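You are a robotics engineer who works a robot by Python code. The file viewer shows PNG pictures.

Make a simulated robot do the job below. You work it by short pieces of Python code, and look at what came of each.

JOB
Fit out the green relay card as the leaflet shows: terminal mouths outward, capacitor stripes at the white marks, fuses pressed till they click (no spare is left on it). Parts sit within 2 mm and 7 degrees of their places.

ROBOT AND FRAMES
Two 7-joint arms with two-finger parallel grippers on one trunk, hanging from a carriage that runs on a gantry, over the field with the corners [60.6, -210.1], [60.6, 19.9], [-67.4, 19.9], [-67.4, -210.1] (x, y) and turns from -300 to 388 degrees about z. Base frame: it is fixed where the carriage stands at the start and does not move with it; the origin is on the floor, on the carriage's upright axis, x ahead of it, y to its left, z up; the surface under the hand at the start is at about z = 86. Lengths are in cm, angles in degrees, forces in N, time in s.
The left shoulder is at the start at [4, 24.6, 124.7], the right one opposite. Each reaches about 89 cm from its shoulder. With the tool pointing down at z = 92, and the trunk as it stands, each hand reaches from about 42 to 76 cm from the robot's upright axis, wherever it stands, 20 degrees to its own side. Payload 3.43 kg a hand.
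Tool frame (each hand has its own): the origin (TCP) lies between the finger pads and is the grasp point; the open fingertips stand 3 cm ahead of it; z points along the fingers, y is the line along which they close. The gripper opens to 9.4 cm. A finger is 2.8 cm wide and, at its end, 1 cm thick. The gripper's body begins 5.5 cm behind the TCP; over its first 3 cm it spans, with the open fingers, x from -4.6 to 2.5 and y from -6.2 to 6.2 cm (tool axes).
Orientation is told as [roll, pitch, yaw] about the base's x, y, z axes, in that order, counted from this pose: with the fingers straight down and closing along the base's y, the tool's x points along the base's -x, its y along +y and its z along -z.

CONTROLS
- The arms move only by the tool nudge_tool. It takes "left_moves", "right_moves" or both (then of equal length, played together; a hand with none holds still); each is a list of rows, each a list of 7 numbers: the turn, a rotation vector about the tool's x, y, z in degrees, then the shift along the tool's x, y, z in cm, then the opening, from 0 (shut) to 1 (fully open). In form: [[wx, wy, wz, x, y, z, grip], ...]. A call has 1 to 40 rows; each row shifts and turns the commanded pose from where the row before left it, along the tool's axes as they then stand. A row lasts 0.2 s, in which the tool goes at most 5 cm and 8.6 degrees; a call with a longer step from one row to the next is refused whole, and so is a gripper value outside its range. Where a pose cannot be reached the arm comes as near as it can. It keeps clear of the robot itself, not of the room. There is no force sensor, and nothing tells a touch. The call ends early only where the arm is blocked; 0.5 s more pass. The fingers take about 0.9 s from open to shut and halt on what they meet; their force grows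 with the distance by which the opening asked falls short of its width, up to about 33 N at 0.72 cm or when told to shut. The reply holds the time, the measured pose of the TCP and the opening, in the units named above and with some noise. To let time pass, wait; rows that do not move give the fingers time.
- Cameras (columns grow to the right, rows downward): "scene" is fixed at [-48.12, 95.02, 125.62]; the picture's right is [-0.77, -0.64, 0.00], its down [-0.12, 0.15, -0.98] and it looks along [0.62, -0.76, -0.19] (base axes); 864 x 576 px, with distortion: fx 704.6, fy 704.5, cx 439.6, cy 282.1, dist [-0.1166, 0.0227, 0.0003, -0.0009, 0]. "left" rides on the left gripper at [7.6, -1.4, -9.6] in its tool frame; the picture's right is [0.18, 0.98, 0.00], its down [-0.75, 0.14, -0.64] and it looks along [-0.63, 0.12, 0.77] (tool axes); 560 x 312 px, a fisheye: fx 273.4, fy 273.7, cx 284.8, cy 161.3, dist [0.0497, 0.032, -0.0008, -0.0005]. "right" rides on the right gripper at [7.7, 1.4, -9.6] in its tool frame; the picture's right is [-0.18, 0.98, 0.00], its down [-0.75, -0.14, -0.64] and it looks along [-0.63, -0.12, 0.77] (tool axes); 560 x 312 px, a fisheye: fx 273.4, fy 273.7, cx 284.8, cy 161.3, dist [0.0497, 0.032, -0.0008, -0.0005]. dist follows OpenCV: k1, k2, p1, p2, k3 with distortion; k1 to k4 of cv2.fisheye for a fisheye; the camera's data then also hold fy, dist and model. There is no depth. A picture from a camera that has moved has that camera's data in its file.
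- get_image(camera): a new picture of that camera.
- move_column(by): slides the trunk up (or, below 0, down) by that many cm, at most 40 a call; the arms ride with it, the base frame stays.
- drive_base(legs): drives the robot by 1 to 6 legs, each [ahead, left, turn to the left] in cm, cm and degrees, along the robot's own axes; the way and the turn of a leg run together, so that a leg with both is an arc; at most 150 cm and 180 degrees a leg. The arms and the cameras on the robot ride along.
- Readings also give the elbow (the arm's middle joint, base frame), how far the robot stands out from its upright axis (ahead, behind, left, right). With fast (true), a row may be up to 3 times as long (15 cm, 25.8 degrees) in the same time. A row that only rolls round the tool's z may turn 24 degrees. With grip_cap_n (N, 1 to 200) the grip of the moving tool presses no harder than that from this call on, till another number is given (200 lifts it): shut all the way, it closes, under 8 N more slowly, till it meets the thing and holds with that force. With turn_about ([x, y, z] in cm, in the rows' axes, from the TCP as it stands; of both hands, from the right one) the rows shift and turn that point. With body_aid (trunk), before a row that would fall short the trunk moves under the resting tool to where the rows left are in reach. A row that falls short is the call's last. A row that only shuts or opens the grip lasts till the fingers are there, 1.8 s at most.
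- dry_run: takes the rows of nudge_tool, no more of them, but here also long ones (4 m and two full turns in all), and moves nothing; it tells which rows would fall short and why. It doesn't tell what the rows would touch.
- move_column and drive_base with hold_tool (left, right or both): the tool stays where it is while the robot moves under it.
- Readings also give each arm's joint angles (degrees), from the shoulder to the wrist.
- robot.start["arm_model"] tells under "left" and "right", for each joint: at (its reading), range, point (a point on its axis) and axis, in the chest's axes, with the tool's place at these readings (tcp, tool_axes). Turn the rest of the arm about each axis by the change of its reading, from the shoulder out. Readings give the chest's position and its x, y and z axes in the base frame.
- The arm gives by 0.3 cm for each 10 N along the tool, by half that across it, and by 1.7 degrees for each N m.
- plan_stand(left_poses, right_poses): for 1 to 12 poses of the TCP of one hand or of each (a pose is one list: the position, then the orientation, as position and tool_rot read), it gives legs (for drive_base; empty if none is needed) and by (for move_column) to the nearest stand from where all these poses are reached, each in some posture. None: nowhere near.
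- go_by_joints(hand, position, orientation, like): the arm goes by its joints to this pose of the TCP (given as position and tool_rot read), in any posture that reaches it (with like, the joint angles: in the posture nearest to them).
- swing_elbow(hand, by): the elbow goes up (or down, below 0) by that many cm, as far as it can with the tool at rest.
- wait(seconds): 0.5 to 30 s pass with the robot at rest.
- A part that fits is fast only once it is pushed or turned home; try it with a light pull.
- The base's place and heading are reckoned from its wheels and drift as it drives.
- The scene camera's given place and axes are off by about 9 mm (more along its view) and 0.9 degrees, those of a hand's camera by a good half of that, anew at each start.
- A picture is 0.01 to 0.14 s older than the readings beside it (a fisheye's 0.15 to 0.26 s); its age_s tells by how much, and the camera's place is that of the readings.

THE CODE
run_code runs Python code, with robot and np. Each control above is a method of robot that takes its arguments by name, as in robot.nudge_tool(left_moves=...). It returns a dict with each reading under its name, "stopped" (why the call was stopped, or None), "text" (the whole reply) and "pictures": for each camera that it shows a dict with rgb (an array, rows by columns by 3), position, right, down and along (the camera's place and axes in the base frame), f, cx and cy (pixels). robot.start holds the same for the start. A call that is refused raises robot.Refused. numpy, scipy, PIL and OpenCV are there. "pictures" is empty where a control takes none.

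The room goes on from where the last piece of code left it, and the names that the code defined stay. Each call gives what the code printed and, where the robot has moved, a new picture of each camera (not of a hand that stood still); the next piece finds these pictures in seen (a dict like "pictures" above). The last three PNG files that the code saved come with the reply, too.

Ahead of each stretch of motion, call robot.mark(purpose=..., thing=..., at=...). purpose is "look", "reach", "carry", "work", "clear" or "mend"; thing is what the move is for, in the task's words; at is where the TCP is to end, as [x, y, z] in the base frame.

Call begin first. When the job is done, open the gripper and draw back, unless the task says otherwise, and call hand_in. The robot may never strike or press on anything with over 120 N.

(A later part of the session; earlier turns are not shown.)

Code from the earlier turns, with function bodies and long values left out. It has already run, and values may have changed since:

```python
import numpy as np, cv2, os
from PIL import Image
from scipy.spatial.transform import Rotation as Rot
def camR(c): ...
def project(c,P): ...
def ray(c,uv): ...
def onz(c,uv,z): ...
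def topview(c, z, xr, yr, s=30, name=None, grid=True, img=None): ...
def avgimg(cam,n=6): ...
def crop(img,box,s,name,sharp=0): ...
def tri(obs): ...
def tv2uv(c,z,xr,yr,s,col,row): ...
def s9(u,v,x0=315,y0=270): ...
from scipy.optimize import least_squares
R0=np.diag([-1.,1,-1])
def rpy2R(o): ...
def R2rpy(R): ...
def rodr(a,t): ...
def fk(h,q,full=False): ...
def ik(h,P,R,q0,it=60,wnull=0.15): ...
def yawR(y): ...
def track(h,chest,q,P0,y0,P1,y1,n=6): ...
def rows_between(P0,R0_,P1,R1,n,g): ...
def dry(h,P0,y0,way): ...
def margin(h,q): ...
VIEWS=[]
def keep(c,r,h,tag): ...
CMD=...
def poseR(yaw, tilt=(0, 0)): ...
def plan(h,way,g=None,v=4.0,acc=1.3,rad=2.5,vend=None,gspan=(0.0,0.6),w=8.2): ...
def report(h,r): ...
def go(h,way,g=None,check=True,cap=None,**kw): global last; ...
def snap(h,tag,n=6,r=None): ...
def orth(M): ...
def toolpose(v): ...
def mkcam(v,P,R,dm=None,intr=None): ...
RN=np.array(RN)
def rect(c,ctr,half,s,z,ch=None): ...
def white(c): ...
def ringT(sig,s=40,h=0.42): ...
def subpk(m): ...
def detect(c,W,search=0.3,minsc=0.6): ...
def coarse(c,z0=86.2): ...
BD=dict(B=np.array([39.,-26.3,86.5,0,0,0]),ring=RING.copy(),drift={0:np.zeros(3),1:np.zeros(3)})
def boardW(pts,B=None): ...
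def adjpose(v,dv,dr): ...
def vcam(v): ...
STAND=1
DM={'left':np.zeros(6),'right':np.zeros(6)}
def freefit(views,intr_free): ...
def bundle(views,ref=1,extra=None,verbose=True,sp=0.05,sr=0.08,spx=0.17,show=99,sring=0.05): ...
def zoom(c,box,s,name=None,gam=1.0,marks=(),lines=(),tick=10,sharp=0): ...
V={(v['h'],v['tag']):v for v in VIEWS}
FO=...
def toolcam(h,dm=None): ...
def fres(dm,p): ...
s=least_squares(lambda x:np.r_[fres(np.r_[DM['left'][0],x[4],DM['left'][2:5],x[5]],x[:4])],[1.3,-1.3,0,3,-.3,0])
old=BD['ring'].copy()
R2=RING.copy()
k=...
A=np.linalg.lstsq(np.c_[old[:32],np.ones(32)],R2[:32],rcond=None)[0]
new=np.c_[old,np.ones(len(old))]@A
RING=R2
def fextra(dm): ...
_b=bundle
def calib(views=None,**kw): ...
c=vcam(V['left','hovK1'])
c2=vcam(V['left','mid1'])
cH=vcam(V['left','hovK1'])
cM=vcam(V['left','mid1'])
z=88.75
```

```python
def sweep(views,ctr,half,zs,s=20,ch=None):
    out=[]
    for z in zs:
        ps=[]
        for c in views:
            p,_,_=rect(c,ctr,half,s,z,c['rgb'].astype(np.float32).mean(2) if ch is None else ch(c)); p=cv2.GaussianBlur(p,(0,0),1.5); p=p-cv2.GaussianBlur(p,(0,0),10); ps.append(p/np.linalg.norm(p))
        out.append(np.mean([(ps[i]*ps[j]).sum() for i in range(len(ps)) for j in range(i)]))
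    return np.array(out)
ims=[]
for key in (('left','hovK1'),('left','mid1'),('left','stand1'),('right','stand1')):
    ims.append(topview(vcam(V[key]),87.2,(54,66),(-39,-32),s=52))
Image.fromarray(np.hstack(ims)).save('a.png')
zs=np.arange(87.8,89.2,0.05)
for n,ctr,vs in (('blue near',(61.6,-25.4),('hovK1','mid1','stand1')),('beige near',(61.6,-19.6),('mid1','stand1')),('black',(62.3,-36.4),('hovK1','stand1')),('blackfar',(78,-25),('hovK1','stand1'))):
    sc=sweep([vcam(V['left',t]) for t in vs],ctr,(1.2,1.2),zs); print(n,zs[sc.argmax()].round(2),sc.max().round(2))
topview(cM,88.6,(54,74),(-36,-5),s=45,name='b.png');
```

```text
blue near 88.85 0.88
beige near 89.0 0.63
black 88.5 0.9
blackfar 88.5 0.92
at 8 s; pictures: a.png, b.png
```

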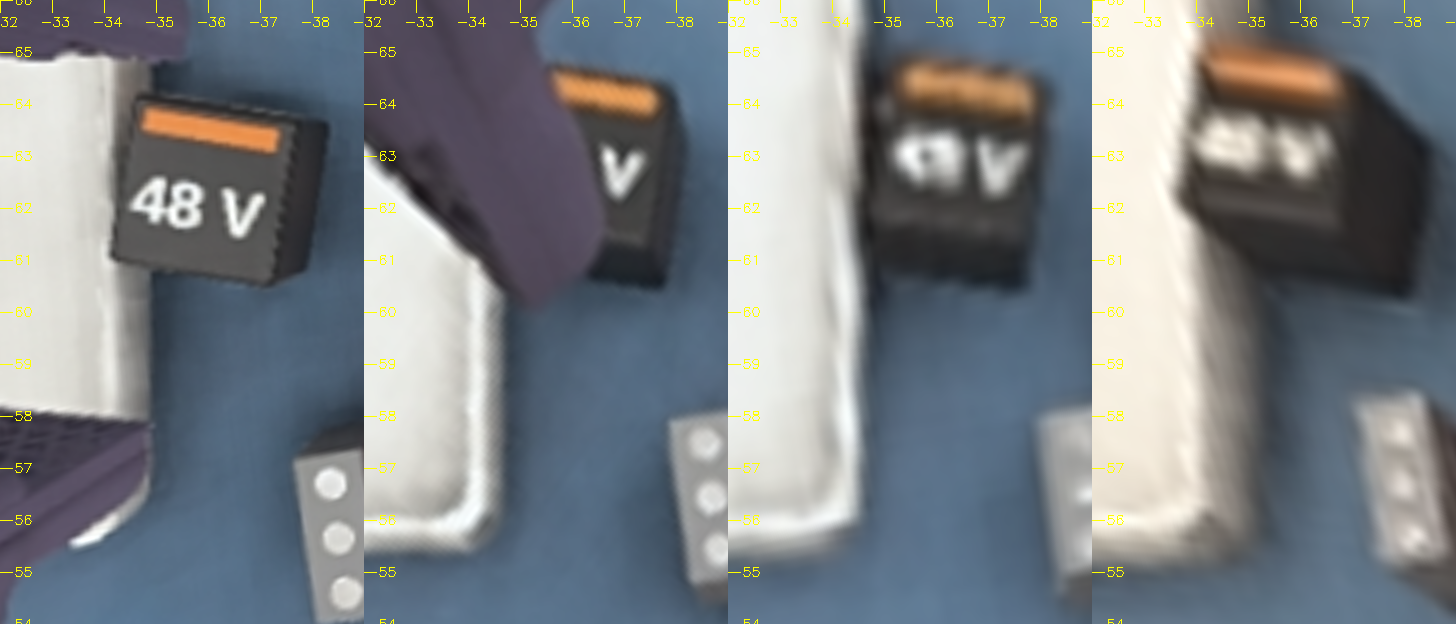

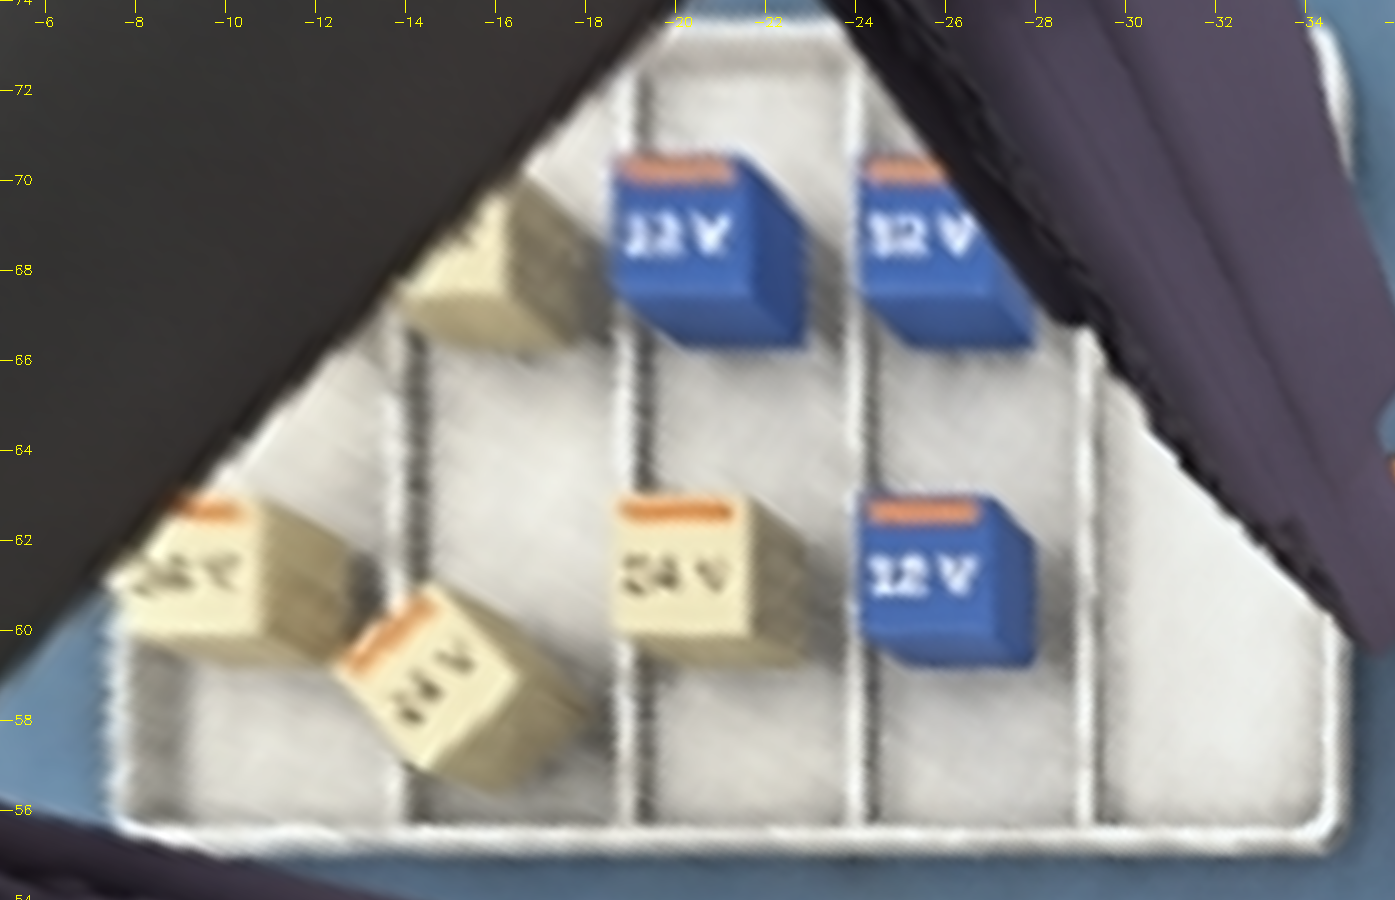

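```python
def stripe(c,ctr,z,half=2.2,s=50,kind='black'):
    p,xs,ys=rect(c,ctr,(half,half),s,z)
    o=p[...,0]-p[...,2]
    if kind=='beige': o=(p[...,0]-p[...,1])*2.5
    o=cv2.GaussianBlur(o,(0,0),1.0); hi=np.percentile(o,98)
    m=(o>hi*0.6).astype(np.uint8); n,lab,st,cen=cv2.connectedComponentsWithStats(m); k=1+st[1:,4].argmax()
    core=lab==k; near=cv2.dilate(core.astype(np.uint8),np.ones((13,13)))>0; ringm=(cv2.dilate(core.astype(np.uint8),np.ones((19,19)))>0)&~near
    lo=np.median(o[ringm]); top=np.median(o[cv2.erode(core.astype(np.uint8),np.ones((5,5)))>0])
    w=np.clip(((o-lo)/(top-lo)-0.25)/0.5,0,1)*near; X,Y=np.meshgrid(xs,ys,indexing='ij'); A=w.sum()
    mx,my=(w*X).sum()/A,(w*Y).sum()/A; C=np.cov(np.stack([X.ravel(),Y.ravel()]),aweights=w.ravel()); ev,E=np.linalg.eigh(C)
    nrm=E[:,0]*np.sign(E[:,0]@(np.array([mx,my])-np.array(ctr[:2])))
    return dict(c=np.array([mx,my]),ang=np.degrees(np.arctan2(nrm[1],nrm[0])),n=nrm,L=np.sqrt(12*ev[1]),W=np.sqrt(12*ev[0]))
s_=stripe(cH,(62.4,-36.5),88.5); print(s_, s_['c']-1.1*s_['n'])
def grip(h,g,cap=None):
    global last
    ex={} if cap is None else dict(grip_cap_n=cap)
    r=robot.nudge_tool(**{h+'_moves':[[0,0,0,0,0,0,float(g)]]},**ex); CMD[h]['g']=g; last=r; report(h,r); return r
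ctr=s_['c']-1.1*s_['n']; yw=90+s_['ang']
assert np.linalg.norm(ctr-[62.43,-36.5])<0.15 and abs(yw-81.4)<1.5
robot.mark(purpose='reach',thing='black 48 V relay',at=[float(ctr[0]),float(ctr[1]),90.2])
go('left',[(ctr[0],ctr[1]-.05,92.6,yw),(ctr[0],ctr[1]-.05,90.2,yw)],g=4.3/9.4,v=2.0,acc=0.8,rad=1.0)
c0=snap('left','preK1')
grip('left',0.0,cap=20)
c=snap('left','gripK1')
Image.fromarray(np.hstack([zoom(k,(220,70,370,200),5,gam=0.6) for k in (c0,c)])).save('a.png')
```

```text
{'c': array([ 63.48539861, -36.62283692]), 'ang': np.float64(-9.45013880561172), 'n': array([ 0.98642886, -0.16418924]), 'L': np.float64(2.378032803729804), 'W': np.float64(0.43663798952852406)} [ 62.40032686 -36.44222876]
5 rows t=9.8 pos [62.32, -36.6, 90.27] err [-0.08 -0.11  0.07] rot err [ 0.18 -0.13  0.05] w 4.3 q [93.1, -11.1, -124.1, 64.6, -59.3, 16.8, -109.9] chest [11.95, -30.03, 129.67]  
["left joints allow a turn about the tool's z of: [80.0, -300.0]"]
t=10.9 pos [62.36, -36.56, 90.26] err [-0.04 -0.07  0.06] rot err [ 0.2  -0.03  0.05] w 3.05 q [93.1, -11.1, -124.2, 64.5, -59.3, 17.0, -110.0] chest [11.95, -30.03, 129.67]  
["left joints allow a turn about the tool's z of: [80.0, -300.0]"]
at 11 s; pictures: scene, left, a.png
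```

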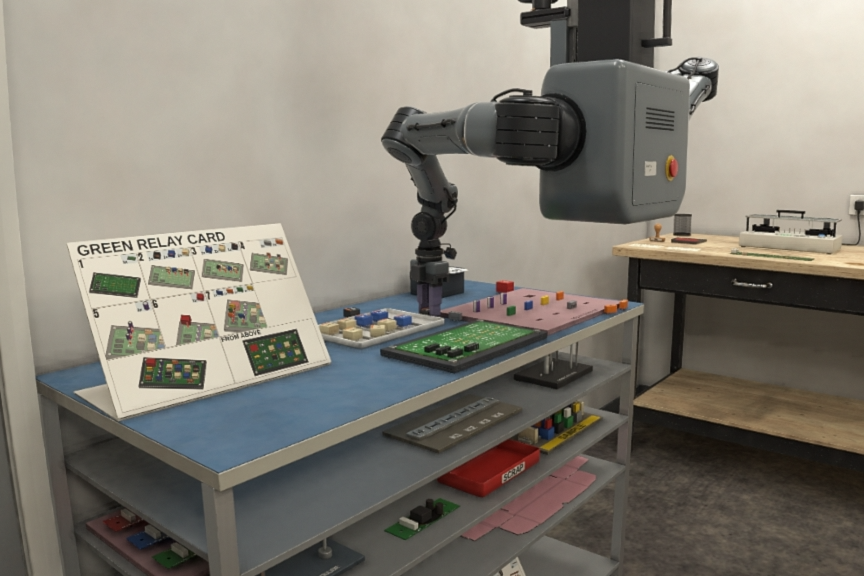

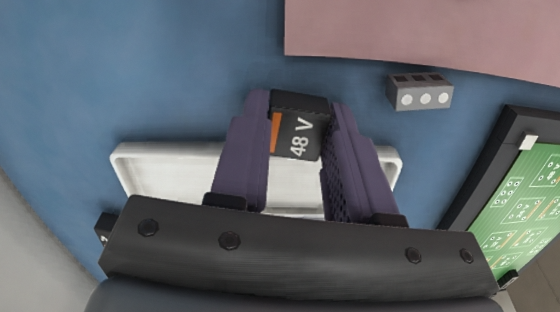

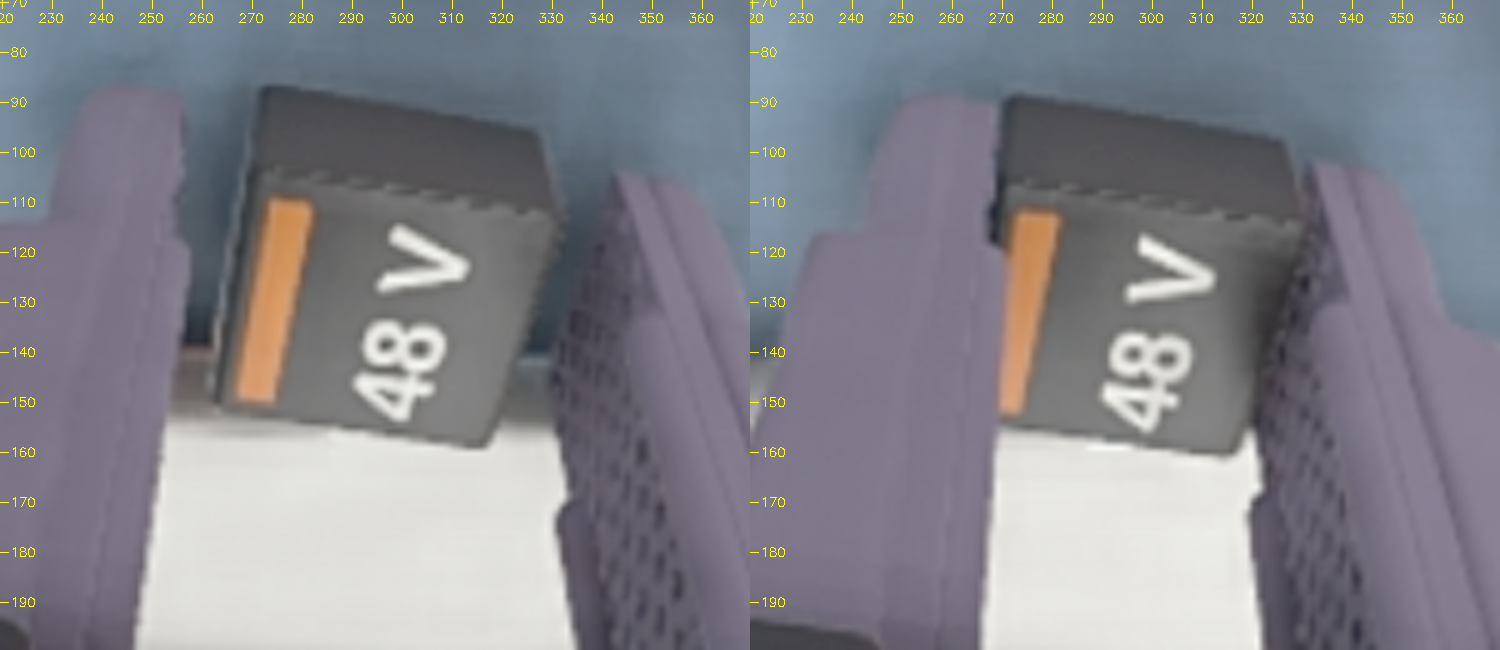

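```python
from scipy.ndimage import map_coordinates
def addview(c,search=0.25):
    c['st']=STAND; c['det']=detect(vcam(c),boardW(BD['ring']),search=search,minsc=0.7); return len(c['det'])
V={(v['h'],v['tag']):v for v in VIEWS}
print([addview(V['left',t]) for t in ('preK1','gripK1')]); calib(show=4)
def finger_mask(v):
    # pixels covered by the fingers and the gripper's body (from their geometry)
    c=toolcam(v['h']); m=np.zeros((312,560),np.uint8); w=v['w']/2
    for sg in (-1,1):
        for (z0,z1,ya,yb,xx) in ((1.0,3.0,w+0.03,w+1.1,1.38),(-6,1.05,w-0.03,w+1.7,1.5)):
            pts=np.array([[x,sg*y,z] for x in np.linspace(-xx,xx,4) for y in (ya,yb) for z in np.linspace(z0,z1,6)])
            cv2.fillConvexPoly(m,cv2.convexHull(np.round(project(c,pts)*16).astype(np.int32)),1,cv2.LINE_8,4)
    poly=[(0,312),(0,290),(95,262),(125,190),(280,207),(485,229),(505,290),(560,312)]
    if v['h']=='right': poly=[(0,312),(0,290),(95,290),(108,234),(280,217),(445,197),(475,262),(560,312)]
    cv2.fillPoly(m,[np.array(poly)],1)
    return m
def lin(v):
    if 'lin' not in v: v['lin']=v['rgb'].astype(np.float32)
    return v['lin']
def edge_pts(c,A,B,n,rng=2.5,mask=None,minc=6):
    t=np.linspace(0,1,n); X=A[None]*(1-t[:,None])+B[None]*t[:,None]; uv=project(c,X); d=project(c,X+(B-A)*1e-3)-uv
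    d/=np.linalg.norm(d,axis=1)[:,None]; N=np.c_[-d[:,1],d[:,0]]; s=np.arange(-rng-1.5,rng+1.51,0.25); out=[]; img=c['rgb'].astype(np.float32)
    for i in range(n):
        if not(3<uv[i,0]<img.shape[1]-4 and 3<uv[i,1]<img.shape[0]-4): continue
        pr=0
        for o in (-1,0,1):
            q=uv[i]+s[:,None]*N[i]+o*d[i]*0.8; pr=pr+cv2.remap(img,q[None,:,0].astype(np.float32),q[None,:,1].astype(np.float32),cv2.INTER_CUBIC)[0]/3
        if mask is not None:
            q=np.round(uv[i]+np.array([-2,0,2])[:,None]*N[i]).astype(int)
            if mask[np.clip(q[:,1],0,311),np.clip(q[:,0],0,559)].any(): continue
        g=np.linalg.norm(pr[4:]-pr[:-4],axis=1); sc=s[2:-2]; gw=g*np.exp(-0.5*(sc/(rng*0.9))**2)*(np.abs(sc)<=rng); k=gw.argmax()
        while 0<k<len(g)-1 and (g[k+1]>g[k] or g[k-1]>g[k]): k+=1 if g[k+1]>g[k] else -1
        if k<2 or k>len(g)-3 or g[k]<minc or abs(sc[k])>rng: continue
        p=np.polyfit(sc[k-2:k+3]-sc[k],g[k-2:k+3],2); off=sc[k]+(np.clip(-p[1]/(2*p[0]),-.3,.3) if p[0]<0 else 0)
        out.append((t[i],uv[i]+off*N[i],N[i],g[k]))
    return out
def partT(p): return np.array(p[:3]),Rot.from_euler('ZYX',[p[3],p[4],p[5]],degrees=True).as_matrix()
def box_edges(cp,lx,ly,h,rr=0.05,inner=True):
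    # part frame: origin at the top's centre, z up; cp is the camera in that frame. Rounded edges of radius rr
    lo=np.array([-lx/2,-ly/2,-h]); hi=np.array([lx/2,ly/2,0]); E=[]
    for ax in range(3):
        a,b=[k for k in range(3) if k!=ax]
        for sa in (-1,1):
            for sb in (-1,1):
                pa=hi[a] if sa>0 else lo[a]; pb=hi[b] if sb>0 else lo[b]
                va=(cp[a]-pa)*sa>0; vb=(cp[b]-pb)*sb>0
                if not(va or vb): continue
                cen=np.zeros(3); cen[a]=pa-sa*rr; cen[b]=pb-sb*rr; n=np.zeros(3)
                if va and vb: n[a]=sa*.707; n[b]=sb*.707
                else:
                    d=np.array([cp[a]-cen[a],cp[b]-cen[b]]); d/=np.linalg.norm(d); m=np.array([-d[1],d[0]]); m*=np.sign(m@[sa,sb]); n[a],n[b]=m
                A=cen+rr*n; B=A.copy(); A[ax]=lo[ax]+0.2; B[ax]=hi[ax]-0.2
                E.append(('%s%+d%+d'%('xyz'[ax],sa,sb),A,B,0.25 if (va and vb) else 1.0))
    return E
def relay_edges(cp,d):
    E=box_edges(cp,d['lx'],d['ly'],d['h'],d.get('rr',0.05)); x0,x1,l=d['sx']-d['sw']/2,d['sx']+d['sw']/2,d['sl']/2; z=d.get('sz',0.0)
    return E+[('s_in',np.array([x0,-l+.1,z]),np.array([x0,l-.1,z]),1),('s_out',np.array([x1,-l+.1,z]),np.array([x1,l-.1,z]),1),('s_e+',np.array([x0+.1,l,z]),np.array([x1-.1,l,z]),2),('s_e-',np.array([x0+.1,-l,z]),np.array([x1-.1,-l,z]),2)]
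def fit_part(groups,dims,efun,freed=(),rngs=(3,2,1.5),skip=(),verbose=False,dsig=0.15):
    # groups: list of (cams, pose0, sigma6); all share dims
    x=np.concatenate([g[1] for g in groups]+[[dims[k] for k in freed]]).astype(float); x0=x.copy(); sg=np.concatenate([g[2] for g in groups]+[[dsig]*len(freed)]); ng=len(groups)
    def dd(x): d=dict(dims); d.update(zip(freed,x[6*ng:])); return d
    def edges(x,gi,c):
        t,R=partT(x[6*gi:6*gi+6]); return {n:(R@A+t,R@B+t,w) for n,A,B,w in efun(R.T@(c['position']-t),dd(x)) if n not in skip and n not in c.get('skip',())}
    for rng in rngs:
        M=[]
        for gi,g in enumerate(groups):
            for c in g[0]:
                mask=finger_mask(c) if 'w' in c else None; mm={}
                for n,(A,B,w) in edges(x,gi,c).items():
                    L=np.linalg.norm(project(c,A)-project(c,B)); e=edge_pts(c,A,B,max(2,int(L/2)),rng,mask)
                    if e: mm[n]=(np.array([k[0] for k in e]),np.array([k[1] for k in e]),np.array([k[2] for k in e]),w*np.clip(np.array([k[3] for k in e])/25,0.2,1))
                M.append((gi,c,mm))
        def res(x,det=False):
            o=[];D={}
            for j,(gi,c,mm) in enumerate(M):
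                E=edges(x,gi,c)
                for n,(t,uv,N,w) in mm.items():
                    if n not in E: o.append(np.zeros(len(t))); continue
                    A,B,_=E[n]; e=((project(c,A[None]*(1-t[:,None])+B[None]*t[:,None])-uv)*N).sum(1); o.append(e*w/0.4); D[c.get('tag'),n]=(len(e),round(float(np.median(e)),2))
            return D if det else np.concatenate(o+[(x-x0)/sg])
        nM=len(res(x))-len(x)
        def loss(z):
            r=np.stack([2*(np.sqrt(1+z)-1),1/np.sqrt(1+z),-0.5*(1+z)**-1.5]); r[0,nM:]=z[nM:]; r[1,nM:]=1; r[2,nM:]=0; return r
        s=least_squares(res,x,loss=loss,x_scale=sg); x=s.x
    sd=np.sqrt(np.diag(np.linalg.inv(s.jac.T@s.jac)))
    if verbose: print(res(x,True))
    return [x[6*i:6*i+6] for i in range(ng)],dd(x),sd
def overlay(c,p,d,efun,s=8,half=48,name=None,gam=0.6,extra=()):
    t,R=partT(p); u=project(c,t-R[:,2]*0.8); L=[]
    for n,A,B,w in efun(R.T@(c['position']-t),d): L.append(project(c,np.linspace(R@A+t,R@B+t,6)))
    x0=int(np.clip(u[0]-half,0,c['rgb'].shape[1]-2*half)); y0=int(np.clip(u[1]-half,0,c['rgb'].shape[0]-2*half))
    return zoom(c,(x0,y0,x0+2*half,y0+2*half),s,name,gam=gam,lines=L+list(extra))
REL=dict(lx=3.05,ly=2.9,h=1.95,sx=1.12,sw=0.43,sl=2.38)
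cs_=[vcam(V['left',t]) for t in ('hovK1','preK1','mid1')]
ps,d,sd=fit_part([(cs_,[62.4,-36.45,88.5,-9,0,0],[.3,.3,.3,3,.1,.1])],REL,relay_edges,freed=('lx','ly','h','sx','sw','sl'),verbose=True)
print(ps,d,sd.round(3))
Image.fromarray(np.hstack([overlay(c,ps[0],d,relay_edges,s=7) for c in cs_[:2]])).save('a.png')
```

```text
[13, 1]
left [-0.285 -0.488  0.099  0.127 -0.246  0.198] +- [0.018 0.018 0.022 0.05  0.061 0.084]
right [ 0.395  0.305 -0.144 -0.335 -0.543 -0.237] +- [0.092 0.089 0.065 0.079 0.098 0.112]
B [ 39.418 -26.625  87.798   0.015  -0.005  -0.375] +- [0.043 0.043 0.054 0.041 0.041 0.095] sc [-0.39 -0.28] [0.16 0.16] {0: array([ 0.16, -0.18, -0.04]), 1: array([0., 0., 0.])}
  right stand1 13 rms 0.09 [ 0.01  0.01  0.01  0.02 -0.01 -0.02]
  left mid1 56 rms 0.09 [-0.01 -0.05 -0.06 -0.06 -0.04  0.06]
  left hovK1 36 rms 0.07 [-0.06 -0.06 -0.02 -0.04  0.01  0.04]
  left preK1 13 rms 0.10 [ 0.02  0.01  0.01 -0.01  0.01  0.03]
{('hovK1', 'x-1-1'): (19, -0.1), ('hovK1', 'x-1+1'): (21, 0.51), ('hovK1', 'x+1+1'): (16, 0.1), ('hovK1', 'y-1+1'): (18, 0.5), ('hovK1', 'y+1-1'): (17, 0.02), ('hovK1', 'y+1+1'): (17, 0.92), ('hovK1', 'z-1-1'): (4, 0.2), ('hovK1', 'z+1-1'): (3, -0.62), ('hovK1', 'z+1+1'): (4, -0.08), ('hovK1', 's_in'): (16, 0.01), ('hovK1', 's_out'): (16, -0.07), ('hovK1', 's_e+'): (2, 0.2), ('hovK1', 's_e-'): (2, 0.22), ('preK1', 'x-1-1'): (24, 0.08), ('preK1', 'x-1+1'): (27, 0.42), ('preK1', 'x+1+1'): (23, -0.2), ('preK1', 'y-1+1'): (21, -0.52), ('preK1', 'y+1-1'): (20, 0.06), ('preK1', 'y+1+1'): (21, -0.94), ('preK1', 'z-1-1'): (7, 0.07), ('preK1', 'z+1-1'): (7, -0.75), ('preK1', 'z+1+1'): (8, -0.12), ('preK1', 's_in'): (18, -0.02), ('preK1', 's_out'): (18, 0.08), ('preK1', 's_e+'): (2, 0.1), ('preK1', 's_e-'): (2, 0.06), ('mid1', 'x-1-1'): (9, -0.23),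 ('mid1', 'x-1+1'): (9, 0.27), ('mid1', 'y-1-1'): (5, 0.01), ('mid1', 'y-1+1'): (2, 0.45), ('mid1', 'y+1+1'): (3, 1.08), ('mid1', 'z-1-1'): (2, -0.84), ('mid1', 'z+1-1'): (3, -0.16), ('mid1', 's_in'): (4, -0.26), ('mid1', 's_out'): (3, -0.33), ('mid1', 's_e-'): (2, -0.03)}
[array([ 62.40672361, -36.4228974 ,  88.4019773 ,  -8.97079473,   0.04987038,  -0.08484633])] {'lx': np.float64(2.985092799414208), 'ly': np.float64(2.9962266389621632), 'h': np.float64(1.948667808464105), 'sx': np.float64(1.0777494256875775), 'sw': np.float64(0.39761792789997263), 'sl': np.float64(2.4186667703561078)} [0.004 0.011 0.02  0.135 0.095 0.097 0.009 0.014 0.023 0.005 0.006 0.013]
at 11 s; pictures: a.png
```

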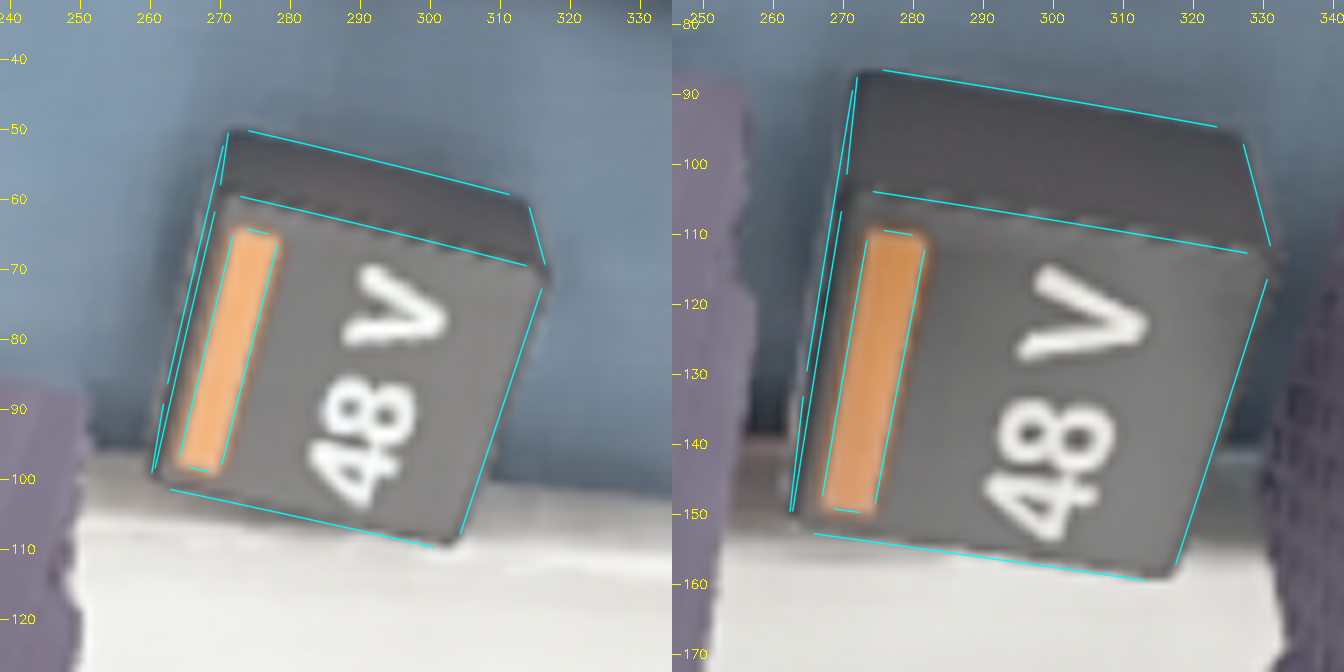

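```python
for rr in (0.05,0.1,0.15):
    ps,d,sd=fit_part([(cs_,[62.4,-36.43,88.45,-9,0,0],[.3,.3,.3,3,.1,.1])],dict(lx=3.1,ly=3.0,h=2.0,sx=1.1,sw=.4,sl=2.4,rr=rr),relay_edges,freed=('lx','ly','h','sx','sw','sl','sz') if 0 else ('lx','ly','h','sx','sw','sl'),skip=('y+1+1',))
    print(rr,ps[0].round(2),{k:round(float(v),3) for k,v in d.items()})
REL=dict(lx=3.08,ly=3.0,h=2.0,sx=1.1,sw=.4,sl=2.4,rr=0.08)
def handcam(v): return mkcam(v,np.zeros(3),R0)   # frame: TCP at the origin, axes as the base's at yaw 0
for t in ('preK1','gripK1'):
    hc=handcam(V['left',t])
    ps,d,sd=fit_part([([hc],[0.1,0,-1.8,-90,0,0],[.3,.1,.3,2,1,3])],REL,relay_edges,verbose=True); print(t,ps[0].round(2),sd.round(2))
overlay(hc,ps[0],REL,relay_edges,s=10,name='a.png');
```

```text
0.05 [ 62.41 -36.42  88.41  -9.     0.02  -0.08] {'lx': 2.982, 'ly': 2.993, 'h': 1.953, 'sx': 1.079, 'sw': 0.397, 'sl': 2.417, 'rr': 0.05}
0.1 [ 62.4  -36.42  88.41  -9.05   0.02  -0.07] {'lx': 2.994, 'ly': 3.029, 'h': 1.96, 'sx': 1.085, 'sw': 0.397, 'sl': 2.418, 'rr': 0.1}
0.15 [ 62.39 -36.42  88.41  -9.09   0.02  -0.05] {'lx': 3.007, 'ly': 3.064, 'h': 1.968, 'sx': 1.091, 'sw': 0.397, 'sl': 2.42, 'rr': 0.15}
{('preK1', 'x-1-1'): (24, -0.24), ('preK1', 'x-1+1'): (26, 0.28), ('preK1', 'x+1+1'): (24, 0.2), ('preK1', 'y-1+1'): (21, -1.07), ('preK1', 'y+1-1'): (20, 0.19), ('preK1', 'y+1+1'): (21, -0.61), ('preK1', 'z-1-1'): (7, -0.27), ('preK1', 'z+1-1'): (6, -0.52), ('preK1', 'z+1+1'): (8, 0.01), ('preK1', 's_in'): (18, 0.14), ('preK1', 's_out'): (18, 0.11), ('preK1', 's_e+'): (2, 0.49), ('preK1', 's_e-'): (2, -0.07)}
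preK1 [  0.27   0.02  -1.96 -89.44   0.78   0.3 ] [0.01 0.   0.02 0.17 0.19 0.3 ]
{('gripK1', 'x-1-1'): (24, -0.01), ('gripK1', 'x+1+1'): (23, 0.01), ('gripK1', 'z-1-1'): (2, 0.12), ('gripK1', 'z+1-1'): (1, 0.63), ('gripK1', 's_in'): (20, -0.09), ('gripK1', 's_out'): (4, 0.3), ('gripK1', 's_e+'): (1, 1.16), ('gripK1', 's_e-'): (2, -0.14)}
gripK1 [  0.09  -0.01  -1.72 -90.42  -0.97   7.31] [0.03 0.01 0.03 0.32 0.53 0.6 ]
at 11 s; pictures: a.png
```

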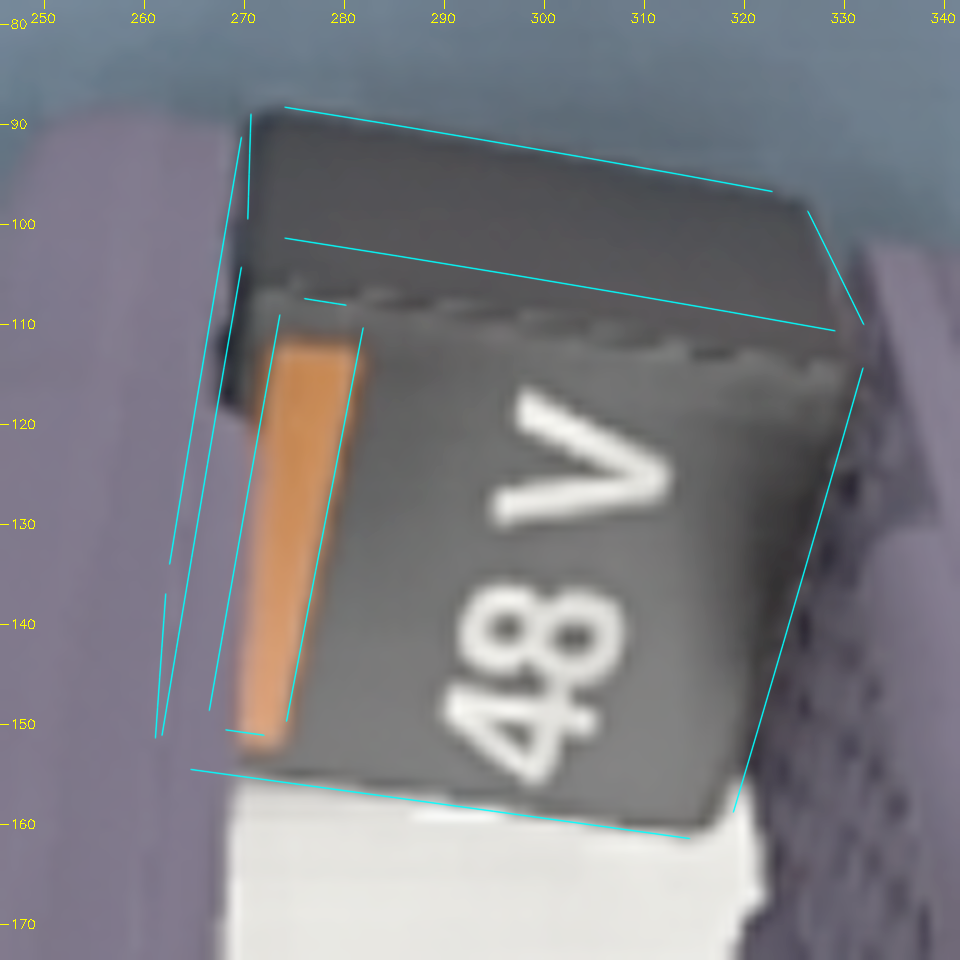

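```python
REL=dict(lx=3.0,ly=3.02,h=1.96,sx=1.085,sw=.40,sl=2.42,rr=0.1)
def edge_score(c,p,d,efun,mask=None):
    if 'gm' not in c:
        f=cv2.GaussianBlur(c['rgb'].astype(np.float32),(0,0),0.8); c['gm']=(cv2.Sobel(f,cv2.CV_32F,1,0)/8,cv2.Sobel(f,cv2.CV_32F,0,1)/8)
    t,R=partT(p); sc=0
    for n,A,B,w in efun(R.T@(c['position']-t),d):
        a,b=project(c,[R@A+t,R@B+t]); L=np.linalg.norm(b-a); k=max(2,int(L/2)); uv=project(c,np.linspace(R@A+t,R@B+t,k)).astype(np.float32); N=np.array([a[1]-b[1],b[0]-a[0]])/max(L,1e-6)
        g=N[0]*cv2.remap(c['gm'][0],uv[None,:,0],uv[None,:,1],cv2.INTER_LINEAR)[0]+N[1]*cv2.remap(c['gm'][1],uv[None,:,0],uv[None,:,1],cv2.INTER_LINEAR)[0]
        g=np.sqrt(np.linalg.norm(g,axis=1))
        if mask is not None:
            q=np.round(uv).astype(int); g=g*(1-mask[np.clip(q[:,1],0,311),np.clip(q[:,0],0,559)])
        sc+=w*g.sum()
    return sc
def search(c,p,d,efun,dx=(0,),dy=(0,),da=(0,)):
    mask=finger_mask(c) if 'w' in c else None
    L=[np.array(p,float)+[a,b,0,y,0,0] for a in dx for b in dy for y in da]
    return L[int(np.argmax([edge_score(c,q,d,efun,mask) for q in L]))]
for t in ('preK1','gripK1'):
    hc=handcam(V['left',t]); p=search(hc,[0,0,-1.85,-90,0,0],REL,relay_edges,dx=np.arange(-.6,.61,.04))
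    for sg in ([.3,.1,.3,2,1,3],[.3,.1,.01,2,.3,.3]):
        ps,d,sd=fit_part([([hc],p,sg)],REL,relay_edges,rngs=(2,1.5),verbose=sg[2]>.1); print(t,ps[0].round(2),sd.round(2))
overlay(hc,ps[0],REL,relay_edges,s=10,name='a.png');
```

```text
{('preK1', 'x-1-1'): (24, -0.06), ('preK1', 'x-1+1'): (27, 0.37), ('preK1', 'x+1+1'): (23, 0.02), ('preK1', 'y-1+1'): (21, -0.45), ('preK1', 'y+1-1'): (20, 0.04), ('preK1', 'y+1+1'): (20, -1.18), ('preK1', 'z-1-1'): (6, 0.21), ('preK1', 'z+1-1'): (7, -1.06), ('preK1', 'z+1+1'): (8, -0.18), ('preK1', 's_in'): (18, 0.01), ('preK1', 's_out'): (18, 0.16), ('preK1', 's_e+'): (2, 0.15), ('preK1', 's_e-'): (2, 0.0)}
preK1 [  0.21  -0.    -1.85 -89.68   0.3   -0.37] [0.01 0.   0.02 0.17 0.19 0.31]
preK1 [  0.21  -0.    -1.85 -89.68   0.21  -0.17] [0.01 0.   0.01 0.16 0.16 0.21]
{('gripK1', 'x-1-1'): (24, 0.0), ('gripK1', 'x-1+1'): (24, 0.21), ('gripK1', 'x+1+1'): (21, -0.13), ('gripK1', 'y-1+1'): (1, 1.0), ('gripK1', 'z-1-1'): (2, 0.2), ('gripK1', 'z+1-1'): (1, -0.82), ('gripK1', 's_in'): (18, -0.07), ('gripK1', 's_out'): (3, 0.14), ('gripK1', 's_e+'): (1, 0.35), ('gripK1', 's_e-'): (2, -0.05)}
gripK1 [  0.29  -0.02  -1.76 -89.82  -0.09  -0.93] [0.02 0.01 0.02 0.3  0.49 0.36]
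gripK1 [  0.33  -0.01  -1.84 -89.68   0.02  -0.36] [0.01 0.01 0.01 0.26 0.27 0.22]
at 11 s; pictures: a.png
```

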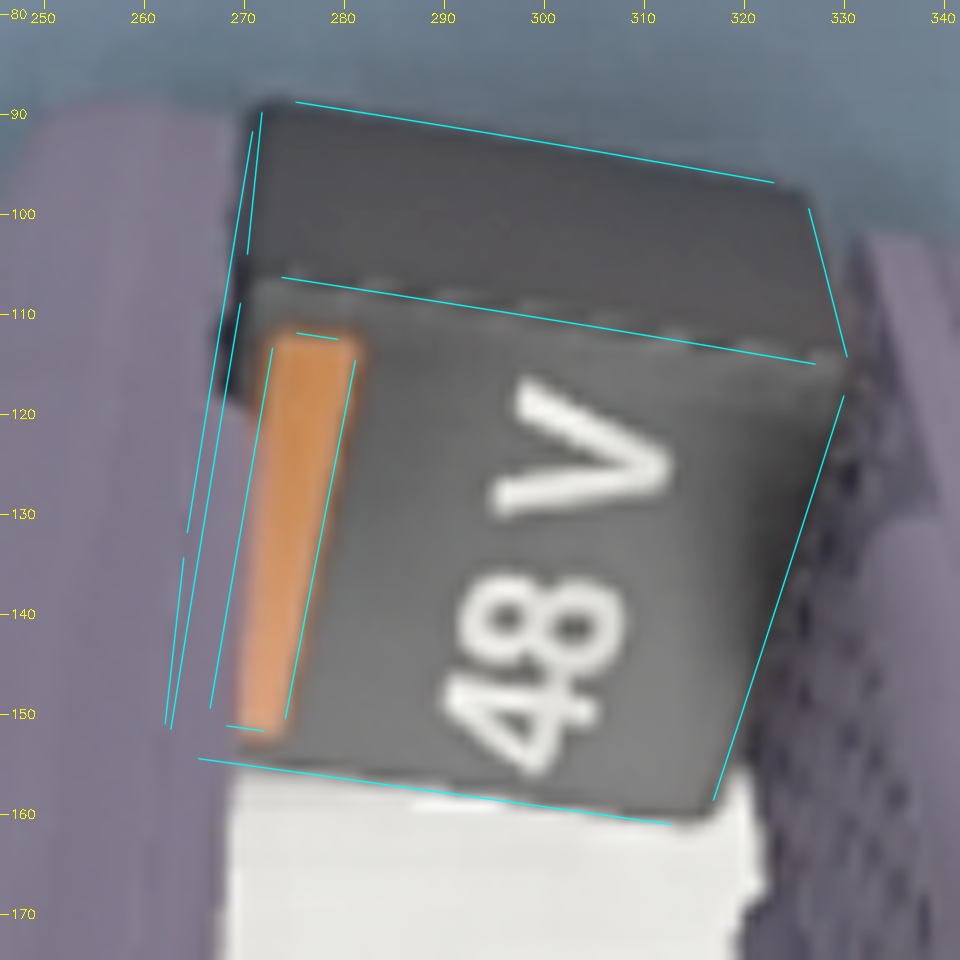

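```python
PL={}
for i in range(4):
    PL['F%d'%i]=((2.4,(1.5-i)*4.7),180.); PL['N%d'%i]=((-2.4,(1.5-i)*4.7),0.)
def place_xy(n):
    sc=1+BD['sc']/100
    return boardW(np.array(PL[n][0])*sc)[0],PL[n][1]+BD['B'][5]
def tool_for(n,ih,h,lift,yaw_near):
    # ih: part's pose in the hand frame; the part's bottom is to stand 'lift' above the card
    X,a=place_xy(n); yaw=a-ih[3]; yaw+=360*np.round((yaw_near-yaw)/360)
    t,R=partT(ih); b=t-R[:,2]*(h+0.3); Rz=Rot.from_euler('z',yaw,degrees=True).as_matrix(); o=Rz@b
    return np.array([X[0]-o[0],X[1]-o[1],X[2]+h+lift-ih[2],yaw])
IH=np.array([0.30,-0.015,-1.79,-89.8,0,-0.5])
T=tool_for('F3',IH,REL['h'],1.5,270); print(T)
s=CMD['left']
robot.mark(purpose='carry',thing='black 48 V relay',at=[float(T[0]),float(T[1]),float(T[2]-1.5)])
go('left',[(*s['P'][:2],95.2,s['yaw']+2),(T[0],T[1],95.2,T[3]-4),T],rad=2.0)
c=snap('left','hovF3'); print(addview(c,0.3))
crop(c['rgb'],(0,0,560,230),3,'a.png',0.3);
```

```text
[ 41.78066533 -33.39091888  93.04650859 269.42456219]
27 rows t=16.7 pos [41.74, -33.46, 92.89] err [-0.04 -0.07 -0.16] rot err [ 0.1   0.4  -0.22] w 3.05 q [93.8, -0.1, -112.1, 112.5, -68.0, -4.5, 110.2] chest [11.8, -30.0, 129.41]  
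["left joints allow a turn about the tool's z of: [290.0, -60.0]"]
12
at 17 s; pictures: scene, left, a.png
```

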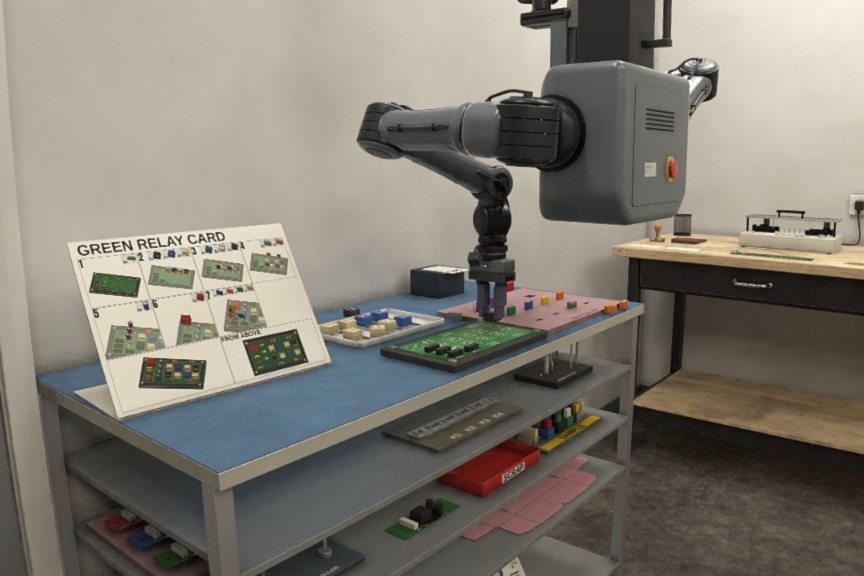

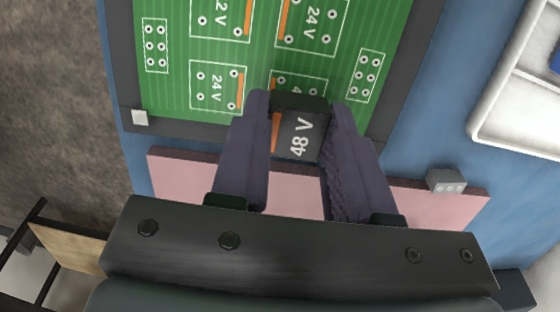

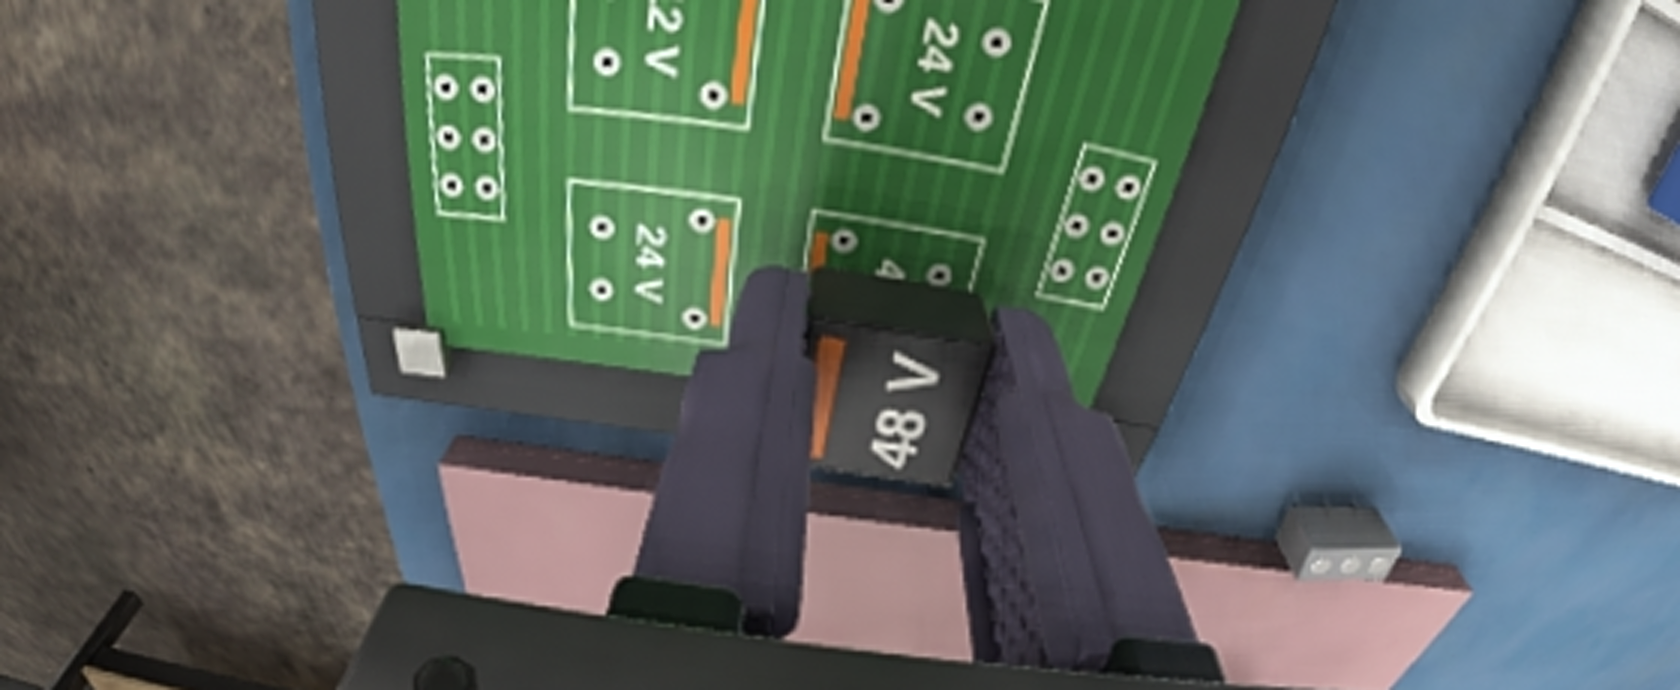

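```python
def detect(c,W,search=0.3,minsc=0.6):
    w=white(c); out={}; f=c['rgb'].astype(np.float32); fm=finger_mask(c)
    for k,X in enumerate(W):
        uv=project(c,X)
        if not(7<uv[0]<552 and 7<uv[1]<230) or fm[int(uv[1]),int(uv[0])]: continue
        J=np.stack([project(c,X+[.1,0,0])-uv,project(c,X+[0,.1,0])-uv])*10; sv=np.linalg.svd(J)[1]
        if sv[1]<3.5: continue
        T,M=ringT(0.7/np.sqrt(sv[0]*sv[1]),h=0.42 if sv[0]<9 else 0.36); n=(T.shape[0]-1)//2; hs=(n+int(search*40))/40
        p,xs,ys=rect(c,X,(hs,hs),40,X[2],w)
        m=cv2.matchTemplate(p,T,cv2.TM_CCOEFF_NORMED,mask=M); pk=subpk(np.nan_to_num(m))
        if pk is None or pk[2]<minsc: continue
        Y=np.array([xs[0]+(pk[0]+n)/40,ys[0]+(pk[1]+n)/40,X[2]])
        a=np.linspace(0,2*np.pi,16,endpoint=False); q=project(c,Y+0.4*np.c_[np.cos(a),np.sin(a),0*a]).astype(np.float32)
        if q[:,1].min()<0: continue
        col=cv2.remap(f,q[None,:,0],q[None,:,1],cv2.INTER_LINEAR)[0]
        if ((col[:,1]-col[:,2])>6).mean()<0.9 or ((col[:,1]-col[:,0])>3).mean()<0.55: continue
        out[k]=(project(c,Y),pk[2])
    return out
v=VIEWS[-1]; print(addview(v,0.3)); calib(show=4)
def locate(v,sp=0.15,sr=0.12,verbose=True):
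    # the tool's true pose from the rings; the readings are only a weak prior
    W=boardW(BD['ring']); v['tp']=toolpose(v); dr=BD['drift'].get(v['st'],np.zeros(3))
    for it in range(2):
        k=list(v['det'])
        if len(k)<2: print('too few rings'); return vcam(v)
        uv=np.array([d[0] for d in v['det'].values()])
        f=lambda x:np.r_[(project(mkcam(v,*adjpose(v,x,dr)),W[k])-uv).ravel()/0.2,x[:3]/sp,x[3:]/sr]
        s=least_squares(f,np.zeros(6),loss='soft_l1',f_scale=2.0); v['dv']=s.x
        if it==0: v['det']=detect(vcam(v),W,search=0.15,minsc=0.7)
    c=vcam(v)
    if verbose: print('rings',len(k),'rms %.2f'%np.sqrt(np.mean((s.fun[:-6]*.2)**2)),'dv',s.x.round(2),'P',c['P'].round(2),'rpy',R2rpy(c['R']).round(2))
    return c
c=locate(v)
hc=handcam(v); ps,d,sd=fit_part([([hc],IH,[.3,.05,.05,1,.5,1.5])],REL,relay_edges,rngs=(2,1.5),verbose=True); print(ps[0].round(2),sd.round(2))
def part_world(c,ih):
    t,R=partT(ih); H=c['R']@R0.T; Rw=H@R; return np.r_[c['P']+H@t,Rot.from_matrix(Rw).as_euler('ZYX',degrees=True)]
pw=part_world(c,ps[0]); t,R=partT(pw); print(pw.round(2),'pins',(t-R[:,2]*2.4).round(2),place_xy('F3'))
zoom(c,(240,50,360,170),8,'a.png',gam=0.7,marks=project(c,boardW(BD['ring'])));
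```

```text
12
left [-0.3   -0.472  0.093  0.164 -0.183  0.239] +- [0.018 0.017 0.021 0.048 0.058 0.081]
right [ 0.443  0.157 -0.133 -0.36  -0.492 -0.244] +- [0.091 0.084 0.064 0.078 0.097 0.11 ]
B [ 39.328 -26.529  87.63   -0.003  -0.001  -0.364] +- [0.034 0.033 0.043 0.04  0.04  0.089] sc [-0.01  0.15] [0.14 0.14] {0: array([ 0.06, -0.  , -0.  ]), 1: array([0., 0., 0.])}
  left mid1 56 rms 0.10 [-0.06 -0.01 -0.09 -0.03 -0.05  0.1 ]
  left hovK1 36 rms 0.08 [-0.04 -0.04 -0.07 -0.02 -0.02  0.07]
  left preK1 13 rms 0.10 [ 0.06  0.   -0.05 -0.01 -0.04  0.04]
  left hovF3 12 rms 0.36 [ 0.05 -0.09  0.14  0.   -0.01 -0.16]
rings 22 rms 0.40 dv [ 0.04 -0.09  0.19 -0.03 -0.16 -0.24] P [ 41.69 -33.5   93.14] rpy [ -0.2    0.09 -90.96]
{('hovF3', 'x-1-1'): (24, 0.01), ('hovF3', 'x-1+1'): (23, 0.08), ('hovF3', 'x+1+1'): (21, 0.06), ('hovF3', 'y-1+1'): (1, -1.15), ('hovF3', 'z-1-1'): (2, 0.37), ('hovF3', 'z+1-1'): (1, -0.34), ('hovF3', 's_in'): (18, -0.03), ('hovF3', 's_out'): (3, 0.3), ('hovF3', 's_e+'): (1, 0.14), ('hovF3', 's_e-'): (2, -0.04)}
[  0.27  -0.03  -1.7  -90.13  -0.21  -0.88] [0.02 0.01 0.02 0.28 0.39 0.32]
[ 41.65 -33.76  91.43 178.91  -0.42  -0.97] pins [ 41.63 -33.72  89.03] (array([ 41.6830103 , -33.60472152,  87.63086646]), np.float64(179.63558364861214))
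at 17 s; pictures: a.png
```

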